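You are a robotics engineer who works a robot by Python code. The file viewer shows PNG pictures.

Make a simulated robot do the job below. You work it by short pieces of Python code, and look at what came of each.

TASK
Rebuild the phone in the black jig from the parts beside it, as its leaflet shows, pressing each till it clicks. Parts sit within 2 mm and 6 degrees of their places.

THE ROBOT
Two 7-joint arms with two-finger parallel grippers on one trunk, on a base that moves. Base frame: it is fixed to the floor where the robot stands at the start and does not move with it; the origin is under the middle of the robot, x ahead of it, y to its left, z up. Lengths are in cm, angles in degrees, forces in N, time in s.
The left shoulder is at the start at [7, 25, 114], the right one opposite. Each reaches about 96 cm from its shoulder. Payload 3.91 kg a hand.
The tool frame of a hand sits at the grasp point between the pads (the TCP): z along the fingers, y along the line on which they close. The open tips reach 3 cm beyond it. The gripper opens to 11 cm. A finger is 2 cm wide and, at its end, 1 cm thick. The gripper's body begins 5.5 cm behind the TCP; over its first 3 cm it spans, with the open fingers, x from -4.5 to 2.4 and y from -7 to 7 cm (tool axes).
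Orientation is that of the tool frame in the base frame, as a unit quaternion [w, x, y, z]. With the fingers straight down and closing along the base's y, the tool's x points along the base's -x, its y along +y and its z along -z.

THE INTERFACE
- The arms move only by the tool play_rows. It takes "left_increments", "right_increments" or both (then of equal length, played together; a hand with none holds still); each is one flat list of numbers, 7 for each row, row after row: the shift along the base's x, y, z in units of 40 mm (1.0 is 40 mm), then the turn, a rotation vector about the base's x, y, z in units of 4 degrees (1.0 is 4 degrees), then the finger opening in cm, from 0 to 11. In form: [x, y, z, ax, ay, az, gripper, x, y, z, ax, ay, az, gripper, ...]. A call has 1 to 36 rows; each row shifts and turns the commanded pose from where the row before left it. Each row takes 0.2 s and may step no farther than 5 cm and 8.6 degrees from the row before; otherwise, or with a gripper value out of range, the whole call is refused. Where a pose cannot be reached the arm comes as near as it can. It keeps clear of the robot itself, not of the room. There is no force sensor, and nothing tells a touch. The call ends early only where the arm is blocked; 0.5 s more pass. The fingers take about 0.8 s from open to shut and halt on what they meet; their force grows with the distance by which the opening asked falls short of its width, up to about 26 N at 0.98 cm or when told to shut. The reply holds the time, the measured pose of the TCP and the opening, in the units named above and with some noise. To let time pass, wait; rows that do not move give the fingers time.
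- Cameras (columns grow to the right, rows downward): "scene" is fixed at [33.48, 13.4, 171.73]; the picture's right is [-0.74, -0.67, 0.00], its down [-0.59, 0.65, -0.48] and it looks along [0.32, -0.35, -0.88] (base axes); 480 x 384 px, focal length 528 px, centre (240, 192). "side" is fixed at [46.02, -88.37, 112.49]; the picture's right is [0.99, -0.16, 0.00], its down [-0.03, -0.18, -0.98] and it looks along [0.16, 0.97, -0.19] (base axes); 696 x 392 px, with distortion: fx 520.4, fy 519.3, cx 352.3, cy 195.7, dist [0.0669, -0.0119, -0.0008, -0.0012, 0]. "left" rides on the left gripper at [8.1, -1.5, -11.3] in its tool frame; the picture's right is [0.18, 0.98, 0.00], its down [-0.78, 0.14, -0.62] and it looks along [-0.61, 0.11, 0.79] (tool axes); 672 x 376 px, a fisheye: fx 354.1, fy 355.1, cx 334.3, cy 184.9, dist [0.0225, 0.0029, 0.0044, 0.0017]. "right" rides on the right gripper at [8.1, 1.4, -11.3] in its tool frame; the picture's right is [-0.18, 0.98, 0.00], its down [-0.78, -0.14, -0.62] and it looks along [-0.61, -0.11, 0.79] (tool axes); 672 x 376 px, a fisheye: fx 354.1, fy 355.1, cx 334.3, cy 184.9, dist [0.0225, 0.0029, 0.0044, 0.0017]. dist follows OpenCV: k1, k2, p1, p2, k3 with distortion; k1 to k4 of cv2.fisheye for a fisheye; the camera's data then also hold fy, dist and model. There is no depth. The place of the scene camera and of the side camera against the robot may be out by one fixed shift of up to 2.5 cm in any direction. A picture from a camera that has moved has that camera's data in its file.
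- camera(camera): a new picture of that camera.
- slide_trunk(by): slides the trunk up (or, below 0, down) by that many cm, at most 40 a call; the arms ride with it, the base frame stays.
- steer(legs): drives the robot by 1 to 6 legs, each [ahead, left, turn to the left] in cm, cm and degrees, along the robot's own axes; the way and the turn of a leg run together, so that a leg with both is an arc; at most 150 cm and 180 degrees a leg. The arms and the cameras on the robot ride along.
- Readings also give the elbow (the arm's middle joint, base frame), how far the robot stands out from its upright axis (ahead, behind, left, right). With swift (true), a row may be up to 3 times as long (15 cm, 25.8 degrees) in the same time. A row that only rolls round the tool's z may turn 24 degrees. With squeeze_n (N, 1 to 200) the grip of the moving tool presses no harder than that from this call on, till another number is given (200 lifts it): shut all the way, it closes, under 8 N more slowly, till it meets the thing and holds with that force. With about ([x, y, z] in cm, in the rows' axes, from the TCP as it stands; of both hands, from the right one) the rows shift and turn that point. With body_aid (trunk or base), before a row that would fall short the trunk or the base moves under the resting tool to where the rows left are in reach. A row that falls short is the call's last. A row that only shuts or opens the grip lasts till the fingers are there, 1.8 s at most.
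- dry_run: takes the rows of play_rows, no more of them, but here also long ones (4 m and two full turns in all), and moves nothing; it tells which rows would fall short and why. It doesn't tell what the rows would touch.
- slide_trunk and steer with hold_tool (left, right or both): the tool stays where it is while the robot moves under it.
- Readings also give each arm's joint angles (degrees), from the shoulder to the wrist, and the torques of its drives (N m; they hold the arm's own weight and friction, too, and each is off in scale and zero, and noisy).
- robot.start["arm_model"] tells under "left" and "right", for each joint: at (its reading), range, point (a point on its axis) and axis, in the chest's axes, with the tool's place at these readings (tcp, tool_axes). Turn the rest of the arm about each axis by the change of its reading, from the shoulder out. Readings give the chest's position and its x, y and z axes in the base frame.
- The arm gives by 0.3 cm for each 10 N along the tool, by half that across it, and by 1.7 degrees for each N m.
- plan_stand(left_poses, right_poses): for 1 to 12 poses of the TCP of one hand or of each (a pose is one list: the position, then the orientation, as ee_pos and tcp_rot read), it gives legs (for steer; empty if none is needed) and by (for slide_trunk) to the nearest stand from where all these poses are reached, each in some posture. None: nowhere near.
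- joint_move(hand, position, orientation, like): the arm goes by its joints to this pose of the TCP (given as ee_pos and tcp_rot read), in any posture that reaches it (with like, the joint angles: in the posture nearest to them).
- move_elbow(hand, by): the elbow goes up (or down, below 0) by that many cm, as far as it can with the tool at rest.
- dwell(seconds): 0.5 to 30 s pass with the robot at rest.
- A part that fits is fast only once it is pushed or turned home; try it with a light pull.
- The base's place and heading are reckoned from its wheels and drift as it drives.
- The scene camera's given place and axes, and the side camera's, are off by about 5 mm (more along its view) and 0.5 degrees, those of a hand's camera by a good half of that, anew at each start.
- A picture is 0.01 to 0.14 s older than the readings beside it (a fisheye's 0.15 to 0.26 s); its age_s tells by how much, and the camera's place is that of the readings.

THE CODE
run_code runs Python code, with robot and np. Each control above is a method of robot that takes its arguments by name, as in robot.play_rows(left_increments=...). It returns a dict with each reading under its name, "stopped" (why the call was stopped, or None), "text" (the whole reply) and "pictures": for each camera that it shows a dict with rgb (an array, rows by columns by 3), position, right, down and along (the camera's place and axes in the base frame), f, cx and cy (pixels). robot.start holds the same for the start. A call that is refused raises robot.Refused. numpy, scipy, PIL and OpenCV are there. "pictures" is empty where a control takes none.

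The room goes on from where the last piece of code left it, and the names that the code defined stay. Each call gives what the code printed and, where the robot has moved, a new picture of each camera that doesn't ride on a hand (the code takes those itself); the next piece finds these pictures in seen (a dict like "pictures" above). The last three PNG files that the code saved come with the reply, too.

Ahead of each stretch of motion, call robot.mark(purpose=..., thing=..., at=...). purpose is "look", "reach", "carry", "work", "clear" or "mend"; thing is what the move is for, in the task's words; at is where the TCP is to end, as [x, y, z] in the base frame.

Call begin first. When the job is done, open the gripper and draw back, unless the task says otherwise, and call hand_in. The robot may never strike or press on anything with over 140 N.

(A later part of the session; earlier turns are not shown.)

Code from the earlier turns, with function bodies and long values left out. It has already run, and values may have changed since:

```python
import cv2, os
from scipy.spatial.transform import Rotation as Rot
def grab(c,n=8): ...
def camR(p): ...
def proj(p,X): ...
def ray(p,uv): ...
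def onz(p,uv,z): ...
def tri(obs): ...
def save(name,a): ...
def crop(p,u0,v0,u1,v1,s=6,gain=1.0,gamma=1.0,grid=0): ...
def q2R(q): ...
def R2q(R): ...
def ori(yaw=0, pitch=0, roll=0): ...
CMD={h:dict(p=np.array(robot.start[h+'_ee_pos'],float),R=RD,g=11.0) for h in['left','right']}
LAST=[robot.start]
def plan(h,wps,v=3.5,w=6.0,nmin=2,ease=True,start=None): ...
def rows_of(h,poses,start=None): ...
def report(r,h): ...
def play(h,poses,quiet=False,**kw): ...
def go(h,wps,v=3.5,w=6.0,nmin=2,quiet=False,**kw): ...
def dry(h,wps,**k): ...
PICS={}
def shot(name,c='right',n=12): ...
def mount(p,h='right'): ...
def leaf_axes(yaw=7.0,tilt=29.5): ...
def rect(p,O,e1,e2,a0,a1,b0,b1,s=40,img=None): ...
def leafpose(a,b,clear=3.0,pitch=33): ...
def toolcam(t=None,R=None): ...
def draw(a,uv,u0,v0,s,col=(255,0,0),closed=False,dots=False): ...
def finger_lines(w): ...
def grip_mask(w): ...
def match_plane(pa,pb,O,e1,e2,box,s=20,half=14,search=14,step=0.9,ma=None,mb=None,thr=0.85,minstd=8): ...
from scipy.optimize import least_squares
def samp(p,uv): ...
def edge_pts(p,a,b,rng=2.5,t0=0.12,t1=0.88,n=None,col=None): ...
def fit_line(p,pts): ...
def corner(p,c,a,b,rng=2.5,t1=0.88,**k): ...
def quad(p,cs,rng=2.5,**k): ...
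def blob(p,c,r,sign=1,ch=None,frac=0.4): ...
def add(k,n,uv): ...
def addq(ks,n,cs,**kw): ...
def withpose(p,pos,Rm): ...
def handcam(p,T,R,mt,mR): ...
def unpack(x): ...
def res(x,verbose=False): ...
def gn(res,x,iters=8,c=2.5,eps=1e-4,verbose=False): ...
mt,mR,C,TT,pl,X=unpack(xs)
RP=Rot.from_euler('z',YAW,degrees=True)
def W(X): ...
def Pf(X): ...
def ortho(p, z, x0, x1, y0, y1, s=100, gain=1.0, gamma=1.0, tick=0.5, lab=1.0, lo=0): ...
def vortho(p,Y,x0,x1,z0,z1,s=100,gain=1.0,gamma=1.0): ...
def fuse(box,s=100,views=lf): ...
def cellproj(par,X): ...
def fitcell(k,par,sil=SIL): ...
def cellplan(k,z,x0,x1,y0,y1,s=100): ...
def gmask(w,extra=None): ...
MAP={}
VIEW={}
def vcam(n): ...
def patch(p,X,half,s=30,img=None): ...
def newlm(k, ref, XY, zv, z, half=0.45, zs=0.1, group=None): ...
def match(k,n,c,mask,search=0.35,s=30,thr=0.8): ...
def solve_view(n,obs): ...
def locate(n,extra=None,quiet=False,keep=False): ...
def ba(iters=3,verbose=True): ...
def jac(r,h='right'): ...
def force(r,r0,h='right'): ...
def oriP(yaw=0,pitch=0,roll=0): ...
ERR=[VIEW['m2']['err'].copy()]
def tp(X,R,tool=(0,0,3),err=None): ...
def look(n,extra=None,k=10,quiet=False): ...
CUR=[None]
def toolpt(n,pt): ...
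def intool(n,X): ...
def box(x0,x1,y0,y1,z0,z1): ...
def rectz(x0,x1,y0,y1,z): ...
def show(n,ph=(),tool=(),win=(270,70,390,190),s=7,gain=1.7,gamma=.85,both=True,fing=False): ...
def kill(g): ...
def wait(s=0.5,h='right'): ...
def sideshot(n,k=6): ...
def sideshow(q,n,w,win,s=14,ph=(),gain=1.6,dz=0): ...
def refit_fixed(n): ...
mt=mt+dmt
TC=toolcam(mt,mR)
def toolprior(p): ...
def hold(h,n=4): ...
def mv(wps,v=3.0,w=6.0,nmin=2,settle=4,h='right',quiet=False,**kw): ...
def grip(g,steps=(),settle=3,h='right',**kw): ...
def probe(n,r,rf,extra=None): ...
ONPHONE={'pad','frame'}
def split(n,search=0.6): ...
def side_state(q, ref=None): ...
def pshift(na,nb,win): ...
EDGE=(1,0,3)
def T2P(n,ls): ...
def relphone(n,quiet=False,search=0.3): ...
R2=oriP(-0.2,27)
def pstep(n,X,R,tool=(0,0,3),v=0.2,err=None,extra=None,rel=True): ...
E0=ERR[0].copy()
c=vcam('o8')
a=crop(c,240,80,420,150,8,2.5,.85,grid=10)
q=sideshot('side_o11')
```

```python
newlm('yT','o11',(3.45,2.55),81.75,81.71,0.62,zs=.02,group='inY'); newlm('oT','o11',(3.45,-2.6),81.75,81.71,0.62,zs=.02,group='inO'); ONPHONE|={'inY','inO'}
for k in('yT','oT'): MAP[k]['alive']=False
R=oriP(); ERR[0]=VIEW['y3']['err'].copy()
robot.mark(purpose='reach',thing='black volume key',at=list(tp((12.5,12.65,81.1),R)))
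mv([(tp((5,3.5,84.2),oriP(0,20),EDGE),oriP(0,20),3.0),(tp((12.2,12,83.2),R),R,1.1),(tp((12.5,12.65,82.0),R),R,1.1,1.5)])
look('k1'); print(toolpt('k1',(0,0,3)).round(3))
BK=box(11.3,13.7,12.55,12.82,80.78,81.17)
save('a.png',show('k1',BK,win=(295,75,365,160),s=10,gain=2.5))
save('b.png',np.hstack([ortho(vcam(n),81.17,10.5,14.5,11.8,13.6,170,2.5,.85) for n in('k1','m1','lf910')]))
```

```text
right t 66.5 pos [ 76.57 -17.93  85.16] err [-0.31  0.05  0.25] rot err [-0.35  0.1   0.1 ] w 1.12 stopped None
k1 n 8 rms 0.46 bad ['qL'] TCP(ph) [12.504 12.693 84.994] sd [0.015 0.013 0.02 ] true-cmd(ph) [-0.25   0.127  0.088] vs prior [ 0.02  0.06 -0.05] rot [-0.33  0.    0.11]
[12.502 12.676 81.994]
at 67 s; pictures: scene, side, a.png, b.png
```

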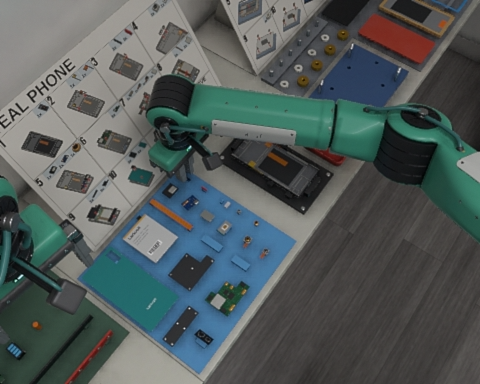

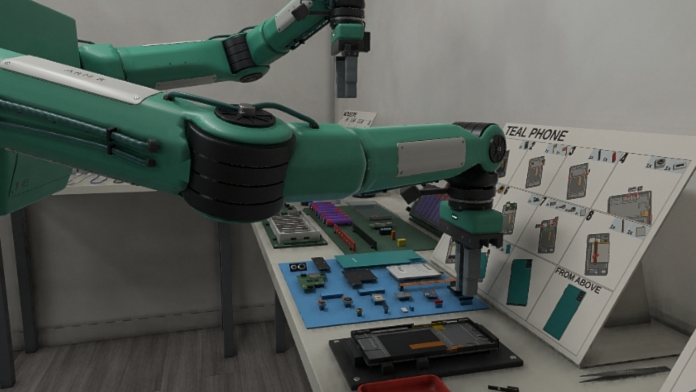

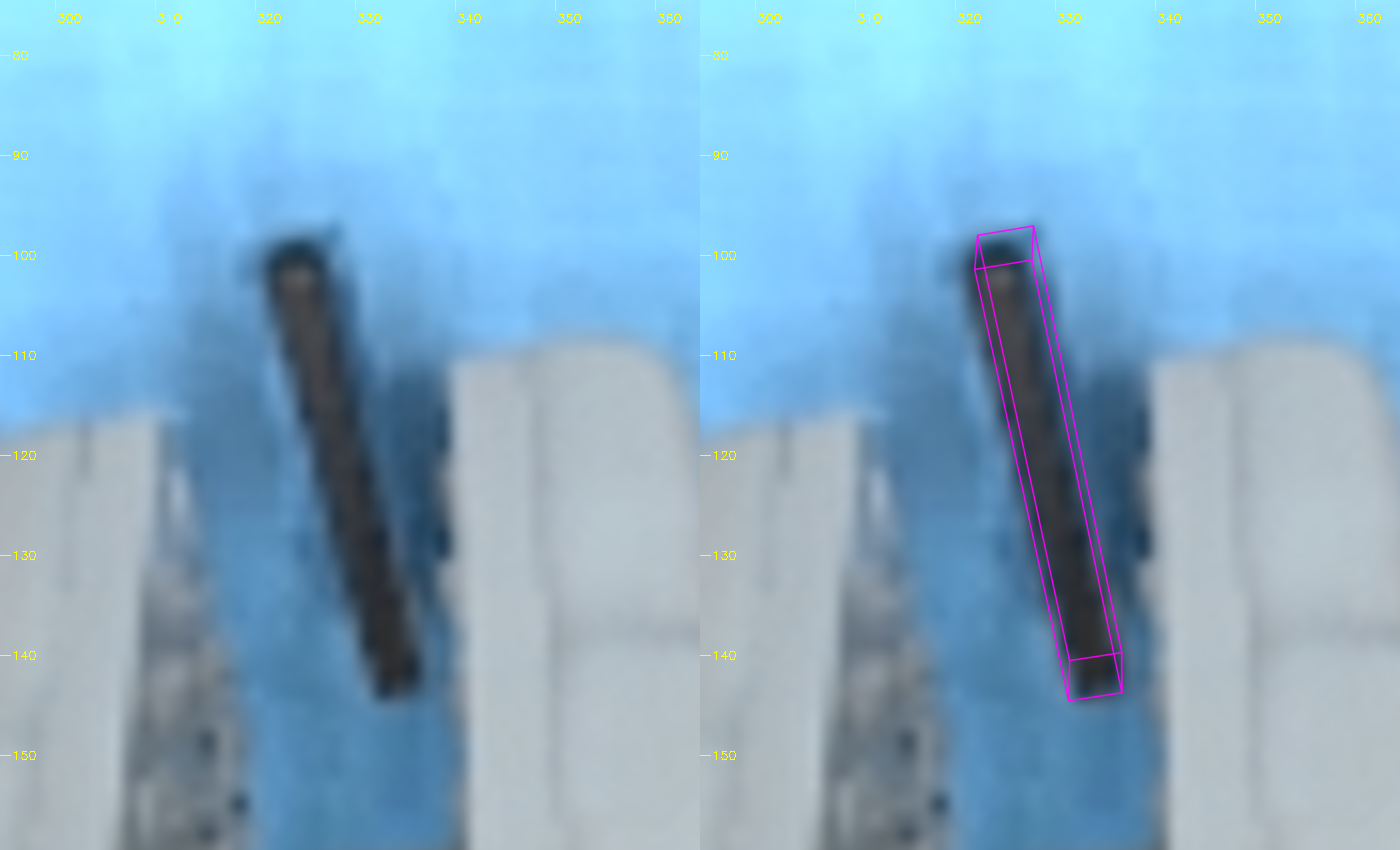

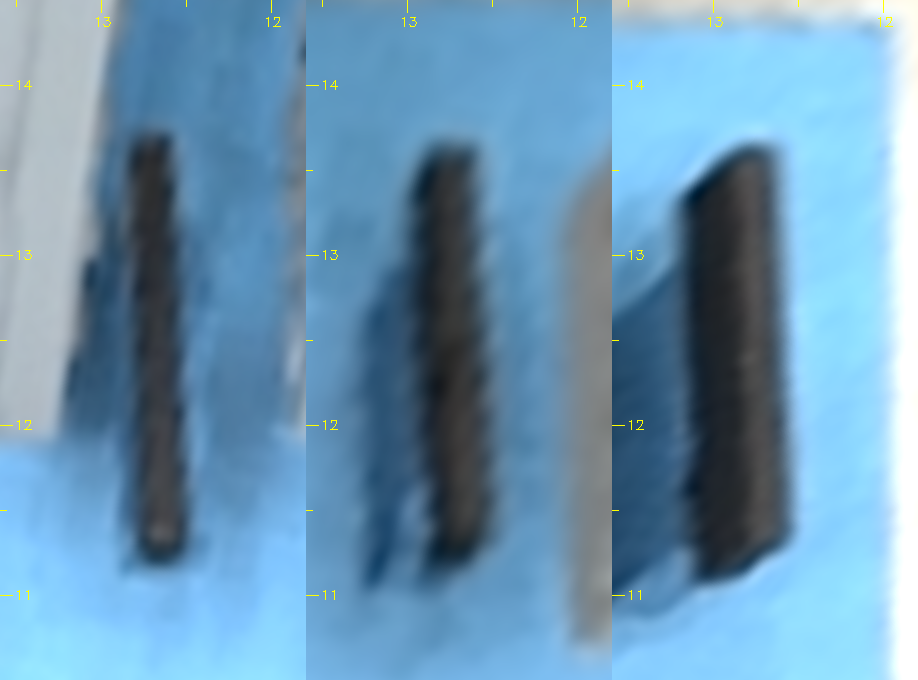

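```python
def rotbox(ls,c,deg):
    Rr=Rot.from_euler('z',deg,degrees=True); c=np.array([c[0],c[1],0]); return [c+Rr.apply(l-c) for l in ls]
BK=rotbox(box(11.3,13.7,12.55,12.79,80.78,81.15),(12.5,12.67),1.5)
RK=box(7.4,8.65,12.4,12.64,80.78,81.15)
def sview(q,ph,win,s=20,gain=1.6):
    a=crop(q,*win,s,gain,.85,grid=5); b=a.copy()
    for l in ph: draw(b,proj(q,W(l)),win[0],win[1],s,(255,0,255))
    return np.vstack([a,b])
save('a.png',sview(C['side0'],BK+RK,(428,290,478,310),22))
save('b.png',np.hstack([ortho(vcam(n),81.15,6.8,9.3,11.8,13.4,200,1.8,.85) for n in('k1','m1','y5')]))
```

```text
at 67 s; pictures: a.png, b.png
```

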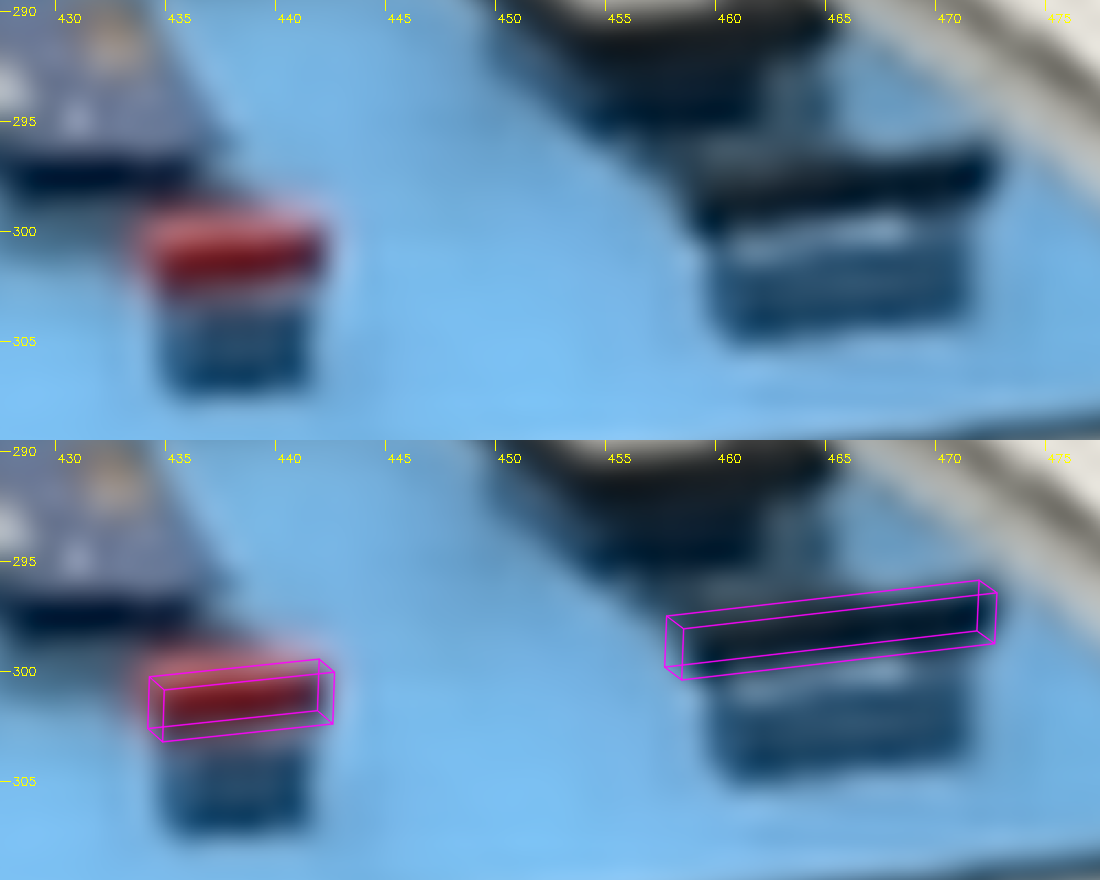

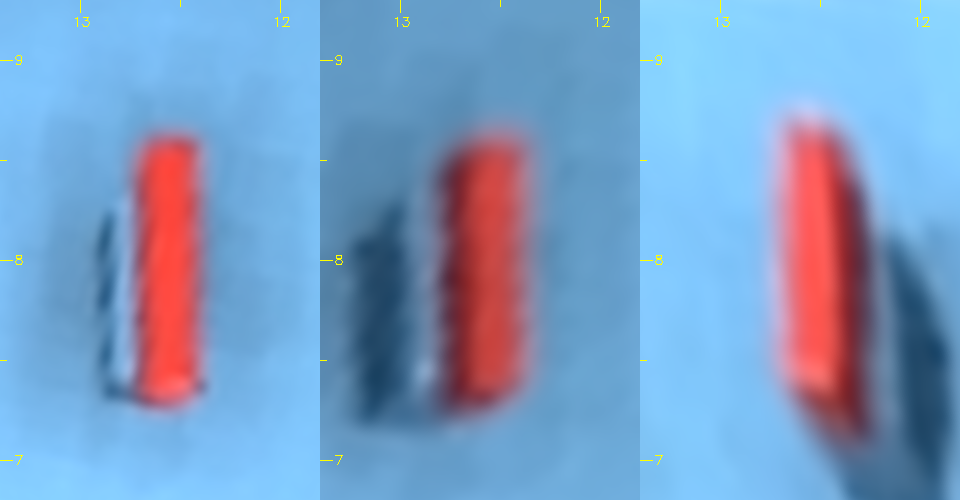

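```python
BK=rotbox(box(11.3,13.7,12.545,12.795,80.82,81.19),(12.5,12.67),1.5)
R=oriP(1.4)
mv([(tp((12.5,12.685,81.11),R),R,None)],v=0.5)
look('k2'); print(toolpt('k2',(0,0,3)).round(3))
r=grip(0,steps=(0.6,),squeeze_n=8)
kill('blackkey'); look('k3'); print(toolpt('k3',(0,0,3)).round(3))
BKt=[np.array([intool('k2',x) for x in l]) for l in BK]
save('a.png',np.hstack([show(n,BK,win=(305,90,350,160),s=10,gain=2.5) for n in('k2','k3')]))
save('b.png',sview(sideshot('side_k3'),BK,(448,285,488,310),22))
```

```text
right t 68.2 pos [ 76.66 -17.9   84.4 ] err [-0.22  0.09  0.38] rot err [ 0.13 -0.22  0.08] w 1.12 stopped None
k2 n 7 rms 0.57 bad ['sFL', 'qL'] TCP(ph) [12.561 12.689 84.156] sd [0.013 0.012 0.019] true-cmd(ph) [-0.188  0.131  0.135] vs prior [-0.04  0.03  0.01] rot [ 0.11 -0.24 -0.04]
[12.574 12.694 81.156]
right t 69.8 pos [ 76.69 -17.91  84.37] err [-0.19  0.08  0.35] rot err [ 0.23  0.02 -0.03] w 0.2 stopped None
k3 n 8 rms 0.38 bad ['sFR', 'sFL', 'qL'] TCP(ph) [12.585 12.671 84.129] sd [0.011 0.01  0.017] true-cmd(ph) [-0.165  0.113  0.107] vs prior [ 0.04  0.08 -0.04] rot [ 0.17 -0.02 -0.08]
[12.587 12.68  81.129]
at 70 s; pictures: scene, side, a.png, b.png
```

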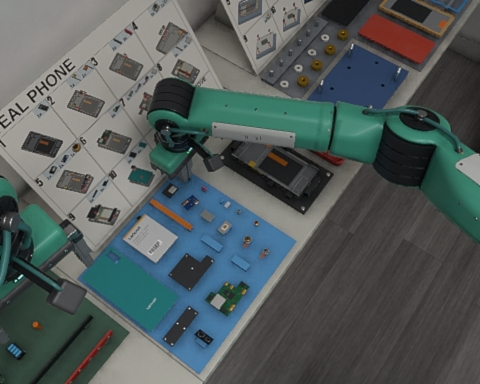

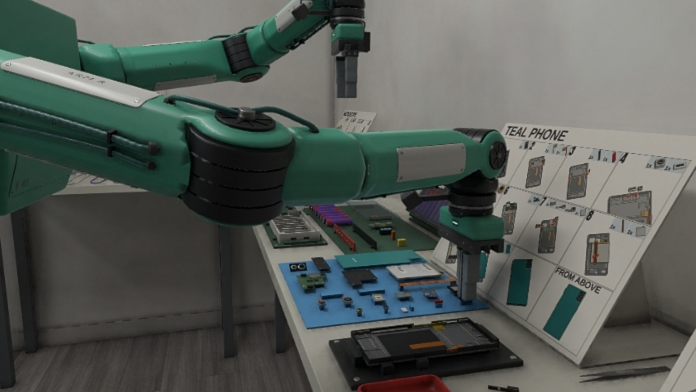

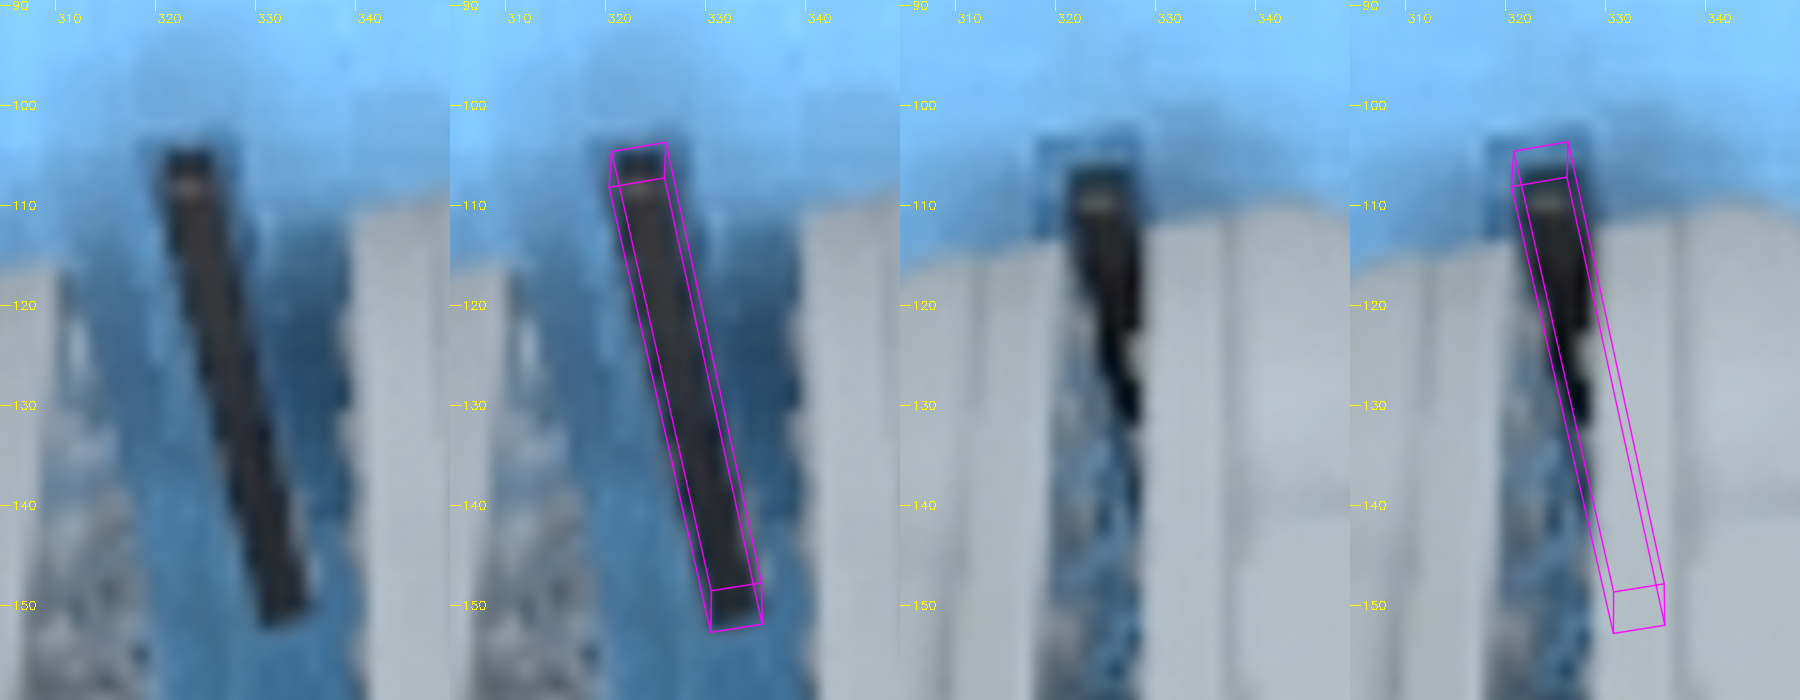

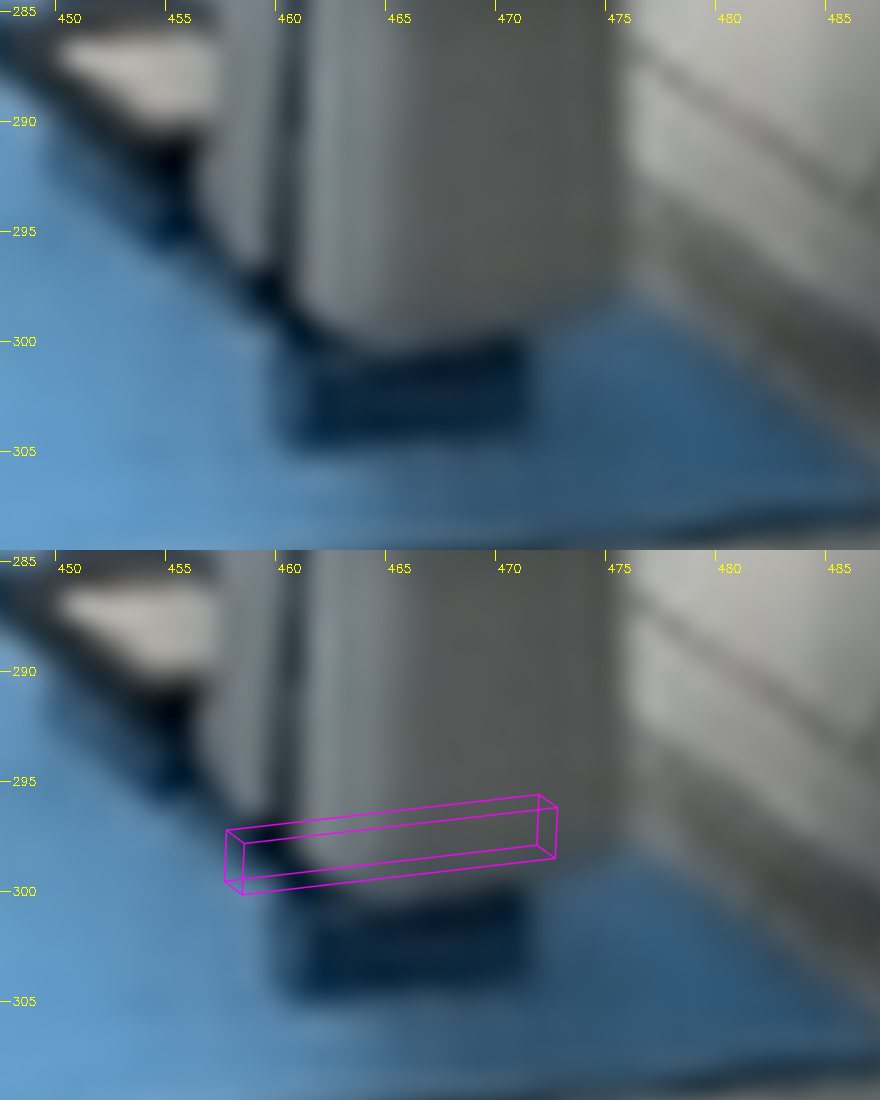

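```python
R1=CMD['right']['R']; R=oriP(0.1)
robot.mark(purpose='carry',thing='black volume key',at=list(tp((1.65,3.76,82.1),R)))
E1=VIEW['y6']['err'].copy()
mv([(tp((12.58,12.68,82.5),R1),R1,None,1.2),(tp((11,11,83.7),R1),R1),(tp((2.5,4.3,83.7),R,err=E1),R),(tp((1.65,3.78,82.9),R,err=E1),R,None,1.5)])
look('k4',extra=np.concatenate(BKt)); relphone('k4'); print(toolpt('k4',(0,0,3)).round(3))
print(np.round(BKt[0],2))
NOTCHL=[np.array([(-1,y,82.25),(0.35,y,82.25),(0.35,y,81.8),(2.87,y,81.8),(2.87,y,82.25),(5,y,82.25)]) for y in(3.62,3.78)]
save('a.png',show('k4',NOTCHL,BKt,win=(300,75,350,135),s=12,gain=3))
save('b.png',sideshow(sideshot('side_k4'),'k4',0.4,(402,305,442,332),22,T2P('k4',BKt)+NOTCHL,gain=1.8))
```

```text
right t 72.7 pos [ 66.56 -27.87  86.1 ] err [-0.4   0.09  0.3 ] rot err [0.   0.   0.24] w 0.2 stopped None
k4 n 21 rms 0.44 bad [] TCP(ph) [ 1.662  3.732 85.861] sd [0.01  0.011 0.014] true-cmd(ph) [-0.154  0.013  0.064] vs prior [ 0.14 -0.12 -0.08] rot [0.1  0.04 0.06]
 on phone 12 shift [-0.009 -0.004 -0.011] [-0.01  0.    0.1 ] rms 0.33 {'nR': [0.8, 0.3]} yaw 0.15
[ 1.652  3.733 82.85 ]
[[ 1.28 -0.15  3.33]
 [-1.12 -0.14  3.34]
 [-1.12  0.11  3.34]
 [ 1.28  0.1   3.33]
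 [ 1.28 -0.15  3.33]]
at 73 s; pictures: scene, side, a.png, b.png
```

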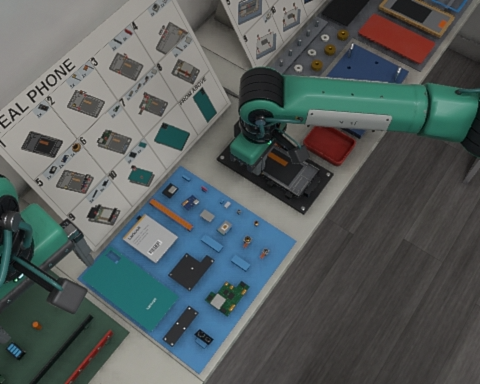

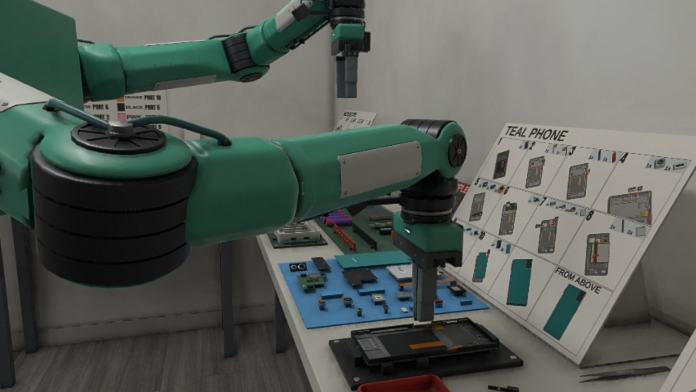

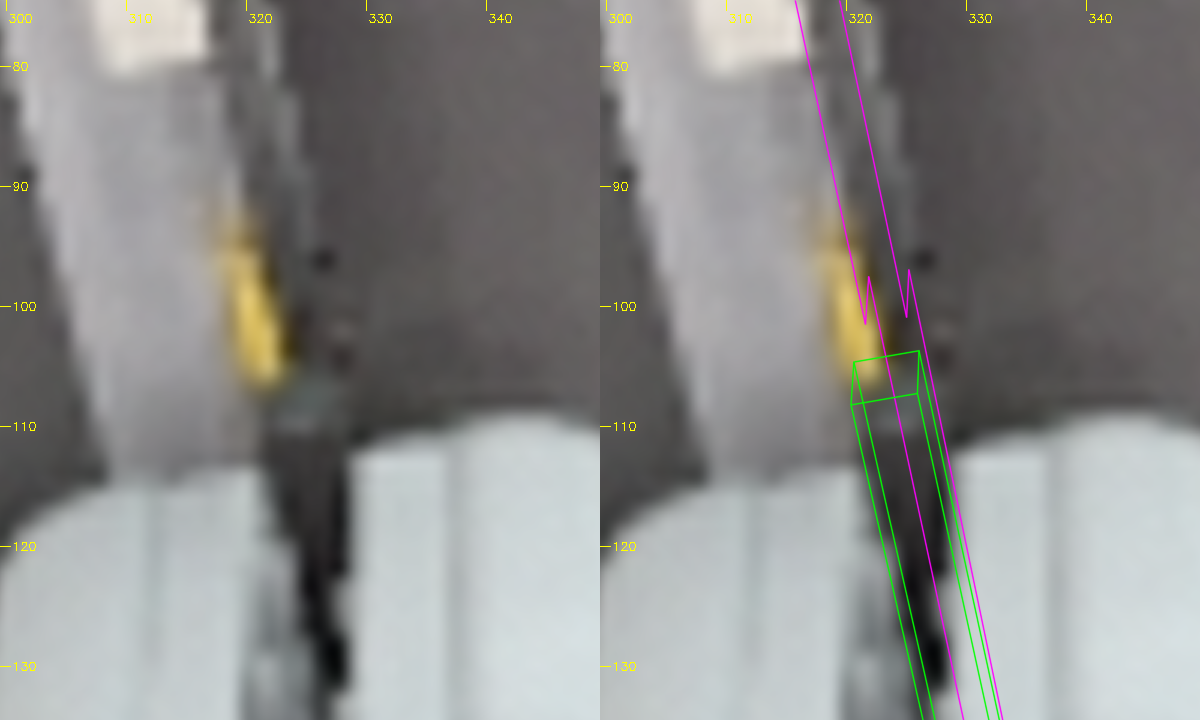

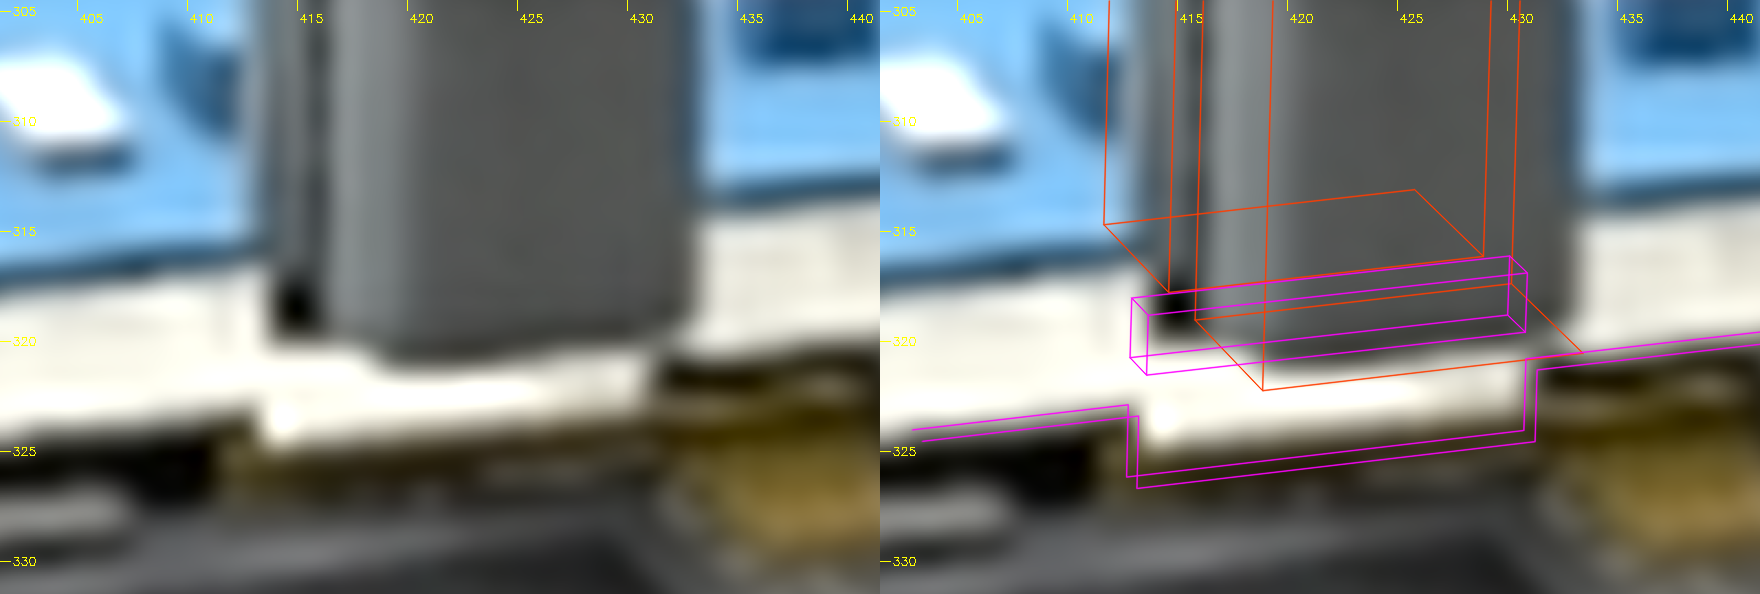

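```python
BKt=box(1.24,-1.16,-0.135,0.135,2.79,3.16)
R=oriP(-0.05); E0=ERR[0].copy(); rf=LAST[0]; rfp=CMD['right']['p'].copy()
mv([(tp((1.65,3.78,82.5),R),R,None)],v=0.35,settle=0,quiet=True)
pstep('k5',(1.65,3.77,82.03),R,v=0.2,extra=np.concatenate(BKt))
q=sideshot('side_k5'); print(side_state(q))
save('a.png',show('k5',NOTCHL,BKt,win=(300,85,350,130),s=12,gain=3))
```

```text
k5 cmd [ 1.65  3.77 82.03] F [2.1 0.9 2.3] pt [ 1.605  3.761 82.186] read gave [ 0.12 -0.02 -0.05] w 0.2 None
{'Lnear': 0.01, 'Lmid': 0.01, 'Lfar': 0.004, 'Rnear': 0.017, 'Rfar': 0.017, 'matedge': -0.0}
at 76 s; pictures: scene, side, a.png
```

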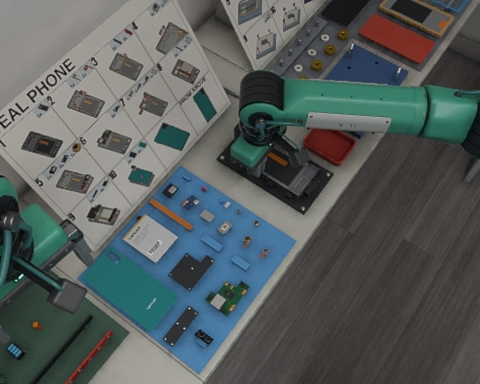

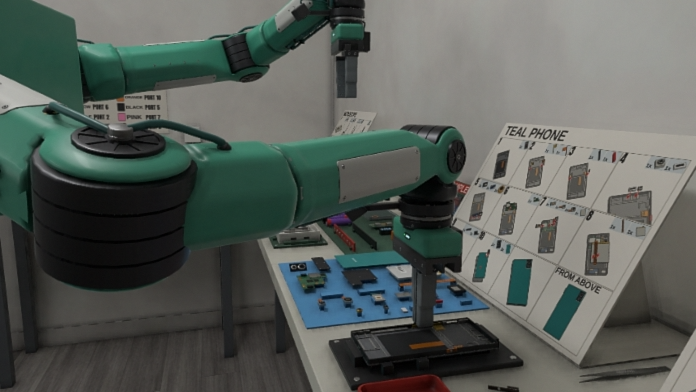

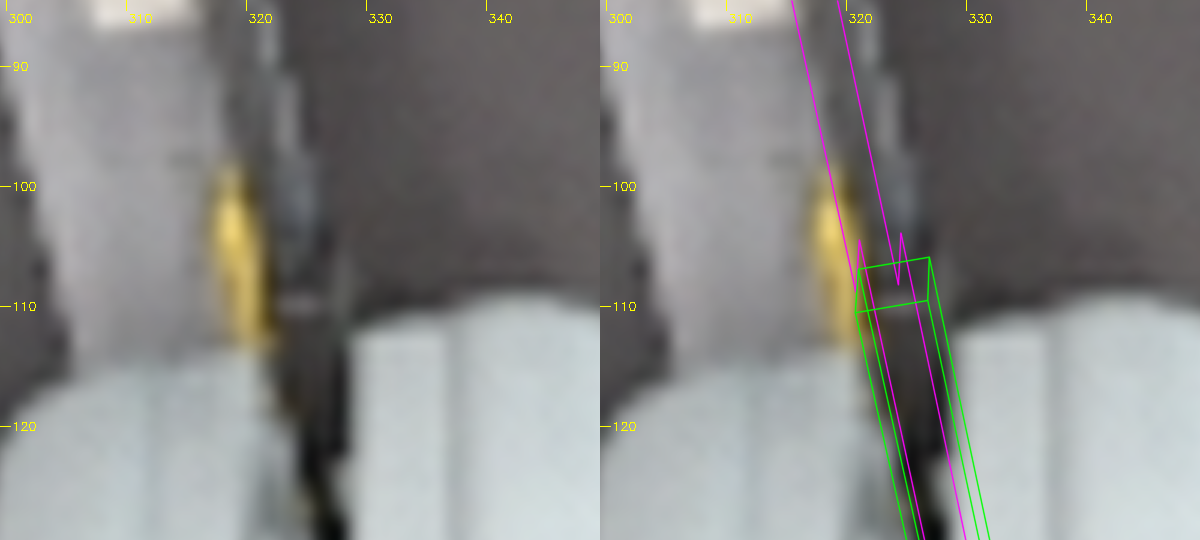

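```python
c=CMD['right']
robot.mark(purpose='clear',thing='black volume key',at=list(c['p']+[0,0,1.2]))
play('right',[(c['p']+[0,0,.03],c['R'],0.4),(c['p']+[0,0,.06],c['R'],0.8),(c['p']+[0,0,.06],c['R'],0.8)],quiet=True)
mv([(c['p']+[0,0,1.3],None,1.1)],v=0.7,quiet=True)
look('k6'); relphone('k6')
q=sideshot('side_k6'); print(side_state(q))
KEYL=box(0.41,2.81,3.63,3.9,82.0,82.37)
save('a.png',show('k6',KEYL,win=(300,80,350,155),s=10,gain=3))
save('b.png',np.vstack([vortho(PICS[n],3.75,-1,5,81.4,83,150,1.5,.8) for n in('side_o11','side_k6')]))
```

```text
k6 n 18 rms 0.34 bad ['lL'] TCP(ph) [ 1.69   3.838 86.373] sd [0.013 0.012 0.016] true-cmd(ph) [-0.122  0.077  0.095] vs prior [0.06 0.03 0.02] rot [0.13 0.14 0.28]
 on phone 9 shift [-0.075  0.031  0.026] [-0.02  0.    0.57] rms 0.23 {} yaw 0.86
{'Lnear': 0.003, 'Lmid': -0.013, 'Lfar': -0.06, 'Rnear': 0.009, 'Rfar': -0.055, 'matedge': 0.0}
at 78 s; pictures: scene, side, a.png, b.png
```

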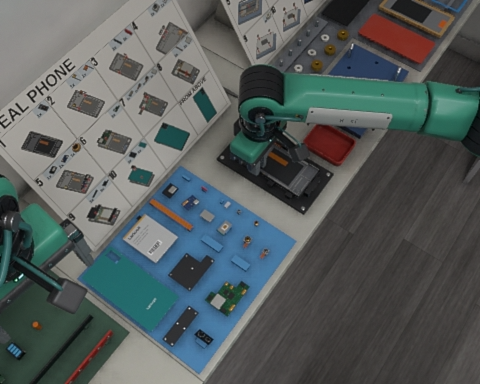

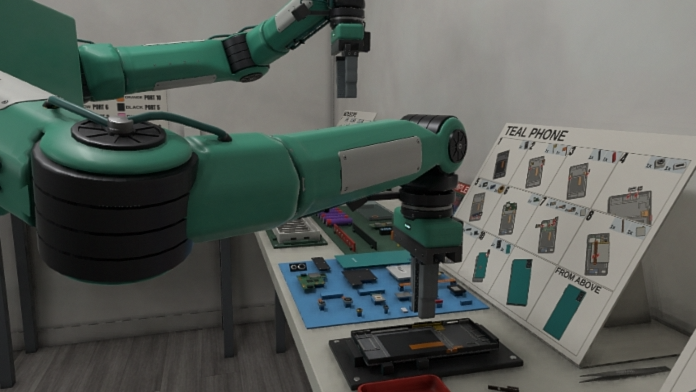

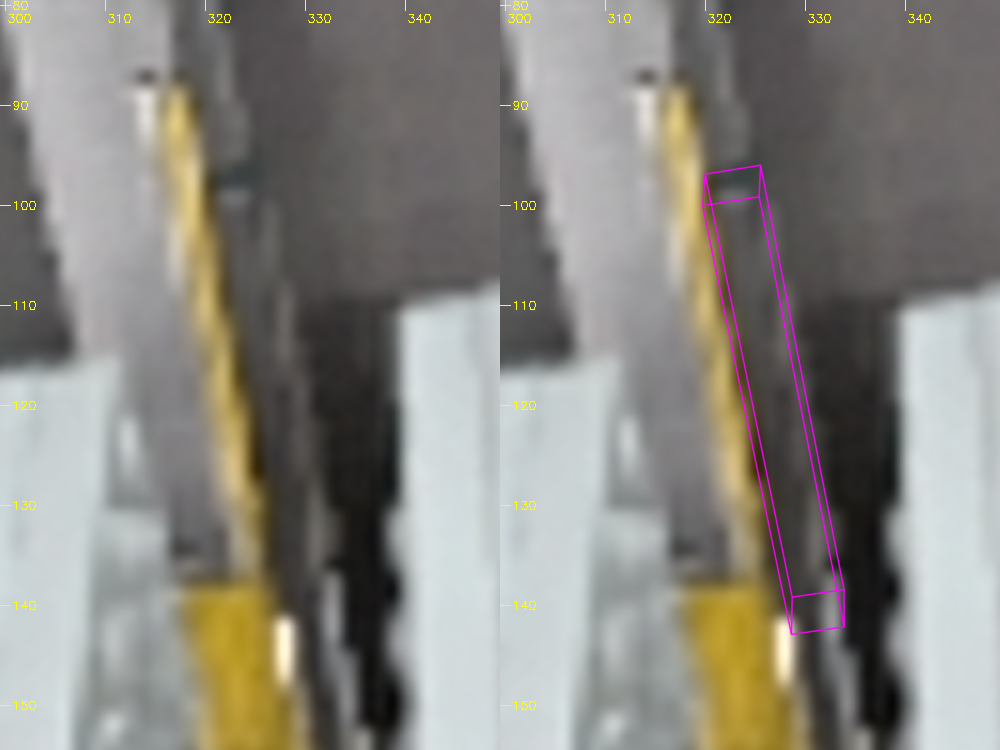

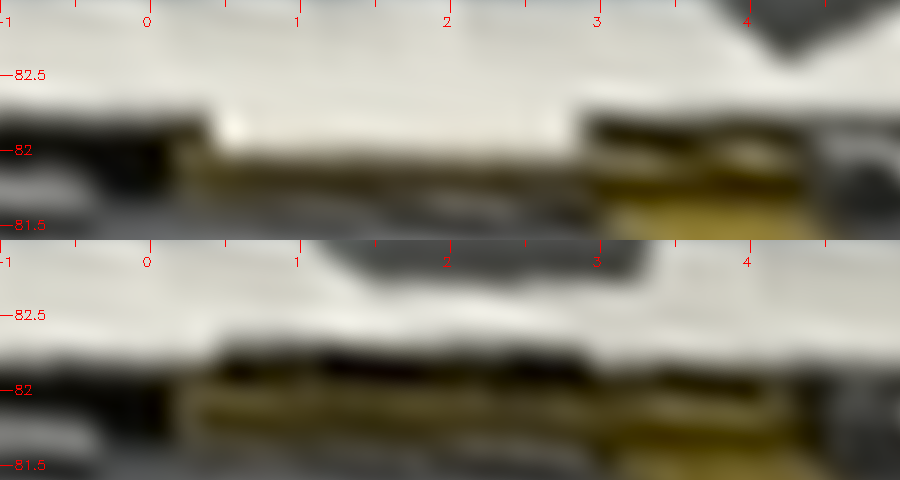

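```python
PH=[np.zeros(3)]
def Q(X,ph=None):
    ph=PH[0] if ph is None else ph; X=np.asarray(X,float)
    return (Rot.from_euler('z',ph[2],degrees=True).apply(X.reshape(-1,3))+[ph[0],ph[1],0]).reshape(X.shape)
def Qi(X,ph=None):
    ph=PH[0] if ph is None else ph; X=np.asarray(X,float)
    return Rot.from_euler('z',-ph[2],degrees=True).apply(X.reshape(-1,3)-[ph[0],ph[1],0]).reshape(X.shape)
def lmpos(k,ph=None): L=MAP[k]; return Q(L['X'],ph) if L['group'] in ONPHONE else L['X']
def match(k,n,c,mask,search=0.35,s=30,thr=0.8,ph=None):
    L=MAP[k]; X=lmpos(k,ph); d=W(X)-c['position']; d/=np.linalg.norm(d)
    if d@c['along']<0.55: return None
    if patch(c,X,L['half']+0.1,s,img=mask).min()<1: return None
    def ang(r): e=W(X)-vcam(r)['position']; return -(e@d)/np.linalg.norm(e)
    r=min(L['refs'],key=ang); rc=vcam(r); Xr=Pf(onz(rc,L['obs'][r],X[2]))
    T=cv2.GaussianBlur(patch(rc,Xr,L['half'],s),(0,0),1.2); B=cv2.GaussianBlur(patch(c,X,L['half']+search,s),(0,0),1.2)
    Cc=cv2.matchTemplate(np.sqrt(np.maximum(B,0)),np.sqrt(np.maximum(T,0)),cv2.TM_CCOEFF_NORMED); j,i=np.unravel_index(Cc.argmax(),Cc.shape); m=Cc.shape[0]//2
    if Cc.max()<thr or min(i,j)==0 or max(i,j)==Cc.shape[0]-1: return None
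    g=np.array([(Cc[j,i+1]-Cc[j,i-1])/2,(Cc[j+1,i]-Cc[j-1,i])/2]);hxy=(Cc[j+1,i+1]-Cc[j+1,i-1]-Cc[j-1,i+1]+Cc[j-1,i-1])/4
    dd=-np.linalg.solve([[Cc[j,i+1]-2*Cc[j,i]+Cc[j,i-1],hxy],[hxy,Cc[j+1,i]-2*Cc[j,i]+Cc[j-1,i]]],g)
    if np.abs(dd).max()>1.2: return None
    return proj(c,W([X[0]-(j+dd[1]-m)/s,X[1]-(i+dd[0]-m)/s,X[2]])),Cc.max()
def locate(n,extra=None,quiet=False,touched=True):
    p=PICS[n]; T0,R0_=toolprior(p); v=VIEW[n]=dict(T=T0,R=R0_,T0=T0,R0=R0_,w=p['last']['right_width']+0.2,extra=extra)
    mask=gmask(v['w'],extra).astype(np.float32); ph0=PH[0].copy(); x=np.zeros(9); sp=np.array([.05,.07,.5]) if touched else np.array([.012,.012,.1])
    for it in range(2):
        c=vcam(n); obs={}
        for k,L in MAP.items():
            if L['alive'] and n not in L['refs']:
                o=match(k,n,c,mask,search=0.4 if it==0 else 0.2,ph=ph0+x[6:])
                if o is not None: obs[k]=o[0]
        ks=list(obs); onp=np.array([MAP[k]['group'] in ONPHONE for k in ks],bool); X0=np.array([MAP[k]['X'] for k in ks]).reshape(-1,3); U=np.array([obs[k] for k in ks]).reshape(-1,2)
        sg=np.array([0.5 if MAP[k]['group']=='frame' else 0.35 for k in ks])[:,None]
        def f(x):
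            c=handcam(p,T0+x[:3],Rot.from_rotvec(np.radians(x[3:6]))*R0_,mt,mR); X=X0.copy()
            if onp.any(): X[onp]=Q(X0[onp],ph0+x[6:])
            e=((proj(c,W(X))-U)/sg).ravel() if len(ks) else np.zeros(0)
            return np.concatenate([e,x[:3]/0.11,x[3:6]/0.08,x[6:]/sp])
        so=least_squares(f,x,loss='cauchy',f_scale=2.0); x=so.x
        v['T']=T0+x[:3]; v['R']=Rot.from_rotvec(np.radians(x[3:6]))*R0_
    e=f(x)[:-9].reshape(-1,2)*sg; good=np.abs(e).max(1)<1.3 if len(ks) else np.zeros(0,bool)
    if (onp&good).sum()>=3: PH[0]=ph0+x[6:]
    v['ph']=PH[0].copy(); v['err']=v['T']-p['cmd']['p']; v['obs']={k:obs[k] for k,g_ in zip(ks,good) if g_}
    if not quiet:
        sd_=np.sqrt(np.diag(np.linalg.inv(so.jac.T@so.jac)))
        print(n,'fixed',int((good&~onp).sum()),'phone',int((good&onp).sum()),'rms',np.sqrt((e[good]**2).mean()).round(2) if good.any() else None,'bad',[k for k,g_ in zip(ks,good) if not g_],'sd',sd_[:3].round(3),'err',RP.inv().apply(v['err']).round(3),'rot',np.degrees((v['R']*p['cmd']['R'].inv()).as_rotvec()).round(2),'PH',PH[0].round(2))
    return vcam(n)
def look(n,extra=None,k=10,quiet=False,touched=True,keepErr=False):
    shot(n,n=k); c=locate(n,extra,quiet=quiet,touched=touched); CUR[0]=n
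    if not keepErr: ERR[0]=VIEW[n]['err'].copy()
    return c
def bodypt(n,pt): return Qi(toolpt(n,pt),VIEW[n]['ph'])
def orthoB(n,z,x0,x1,y0,y1,s=100,gain=2.0,gamma=.85):
    c=vcam(n); ph=VIEW[n].get('ph',np.zeros(3)); Rz=Rot.from_euler('z',-ph[2],degrees=True)
    return ortho(withpose(c,W(Qi(Pf(c['position']),ph)),camR(c)@Rz.as_matrix().T),z,x0,x1,y0,y1,s,gain,gamma)
def QL(ls): return [Q(l) for l in ls]
for n in['o11','k4','k5','k6']: locate(n,VIEW[n]['extra']); print('   tip on body',bodypt(n,(0,0,3)).round(3))
R2=oriP(0,20); ERR[0]=VIEW['k3']['err'].copy()
RK=box(7.36,8.6,12.41,12.68,80.82,81.19)
robot.mark(purpose='reach',thing='red power key',at=list(tp((7.83,12.545,81.1),R2,EDGE)))
mv([(tp((7,11.3,83.3),R2,EDGE),R2,1.1),(tp((7.83,12.545,82.0),R2,EDGE),R2,1.1,1.5)])
look('r1',touched=False); print(toolpt('r1',EDGE).round(3))
save('a.png',show('r1',RK,win=(300,80,350,130),s=12,gain=2))
```

```text
o11 fixed 5 phone 6 rms 0.37 bad ['shNRc', 'rE'] sd [0.035 0.036 0.029] err [-0.183  0.002  0.148] rot [0.08 0.13 0.16] PH [ 0.02  0.03 -0.02]
   tip on body [ 4.2800e+00 -3.1000e-02  8.3776e+01]
k4 fixed 8 phone 11 rms 0.27 bad [] sd [0.023 0.022 0.024] err [-0.109  0.05   0.041] rot [ 0.03 -0.01  0.13] PH [0.05 0.04 0.01]
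   tip on body [ 1.657  3.73  82.838]
k5 fixed 6 phone 10 rms 0.24 bad [] sd [0.021 0.024 0.023] err [-0.155  0.032  0.197] rot [-0.01 -0.11  0.27] PH [ 0.05  0.04 -0.05]
   tip on body [ 1.605  3.756 82.174]
k6 fixed 10 phone 9 rms 0.23 bad [] sd [0.022 0.022 0.025] err [-0.134  0.065  0.127] rot [0.08 0.1  0.28] PH [ 0.03 -0.03 -0.63]
   tip on body [ 1.599  3.88  83.405]
right t 80.5 pos [ 71.88 -18.58  85.3 ] err [-0.2   0.06  0.25] rot err [-0.08  0.03  0.19] w 1.12 stopped None
r1 fixed 12 phone 3 rms 0.38 bad [] sd [0.015 0.012 0.011] err [-0.14   0.082  0.168] rot [-0.06  0.21  0.25] PH [ 0.03 -0.03 -0.61]
[ 7.844 12.513 82.06 ]
at 81 s; pictures: scene, side, a.png
```

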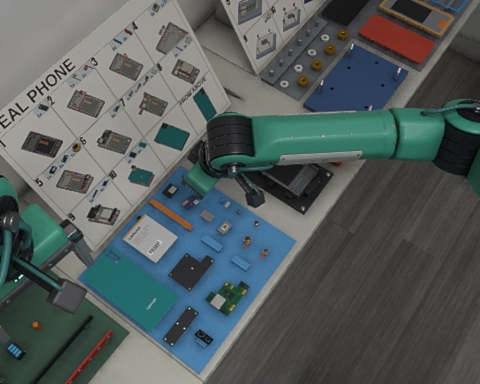

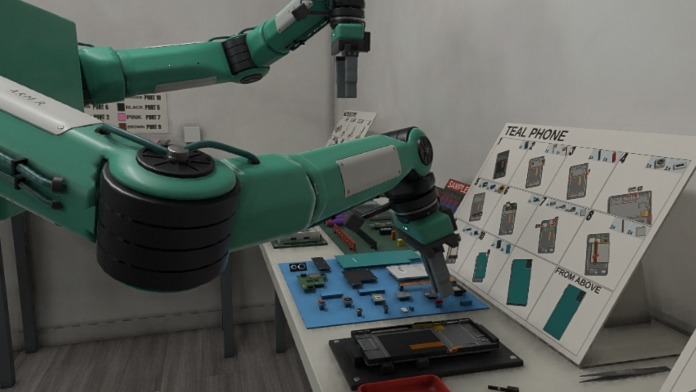

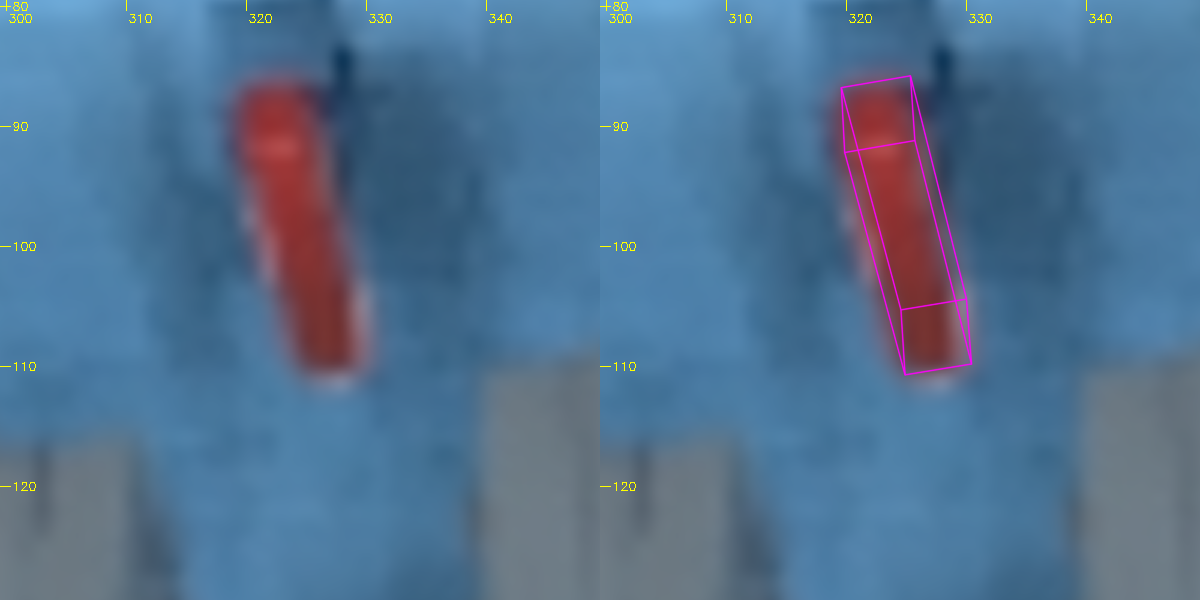

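```python
RK=box(7.36,8.6,12.395,12.665,80.82,81.19)
R2=oriP(-0.25,20)
mv([(tp((7.8,12.53,81.06),R2,EDGE),R2,0.7)],v=0.5)
look('r2',touched=False); print(toolpt('r2',EDGE).round(3))
r=grip(0.03,steps=(0.37,0.37),squeeze_n=8)
kill('redkey'); look('r3',touched=False); print(toolpt('r3',EDGE).round(3))
RKt=[np.array([intool('r3',x) for x in l]) for l in RK]
save('a.png',np.hstack([show(n,RK,win=(305,90,345,135),s=11,gain=2.2) for n in('r2','r3')]))
```

```text
right t 82.4 pos [ 71.85 -18.62  84.39] err [-0.17  0.01  0.34] rot err [-0.12  0.16 -0.03] w 0.66 stopped None
r2 fixed 12 phone 2 rms 0.42 bad [] sd [0.014 0.013 0.013] err [-0.139  0.089  0.127] rot [-0.04  0.61 -0.06] PH [ 0.03 -0.03 -0.61]
[ 7.767 12.538 81.018]
right t 84.2 pos [ 71.72 -18.62  84.2 ] err [-0.3   0.01  0.15] rot err [ 0.24  0.18 -0.09] w 0.25 stopped None
r3 fixed 13 phone 2 rms 0.38 bad [] sd [0.013 0.01  0.011] err [-0.096  0.045  0.051] rot [ 0.34  0.71 -0.06] PH [ 0.03 -0.03 -0.61]
[ 7.807 12.515 80.942]
at 84 s; pictures: scene, side, a.png
```

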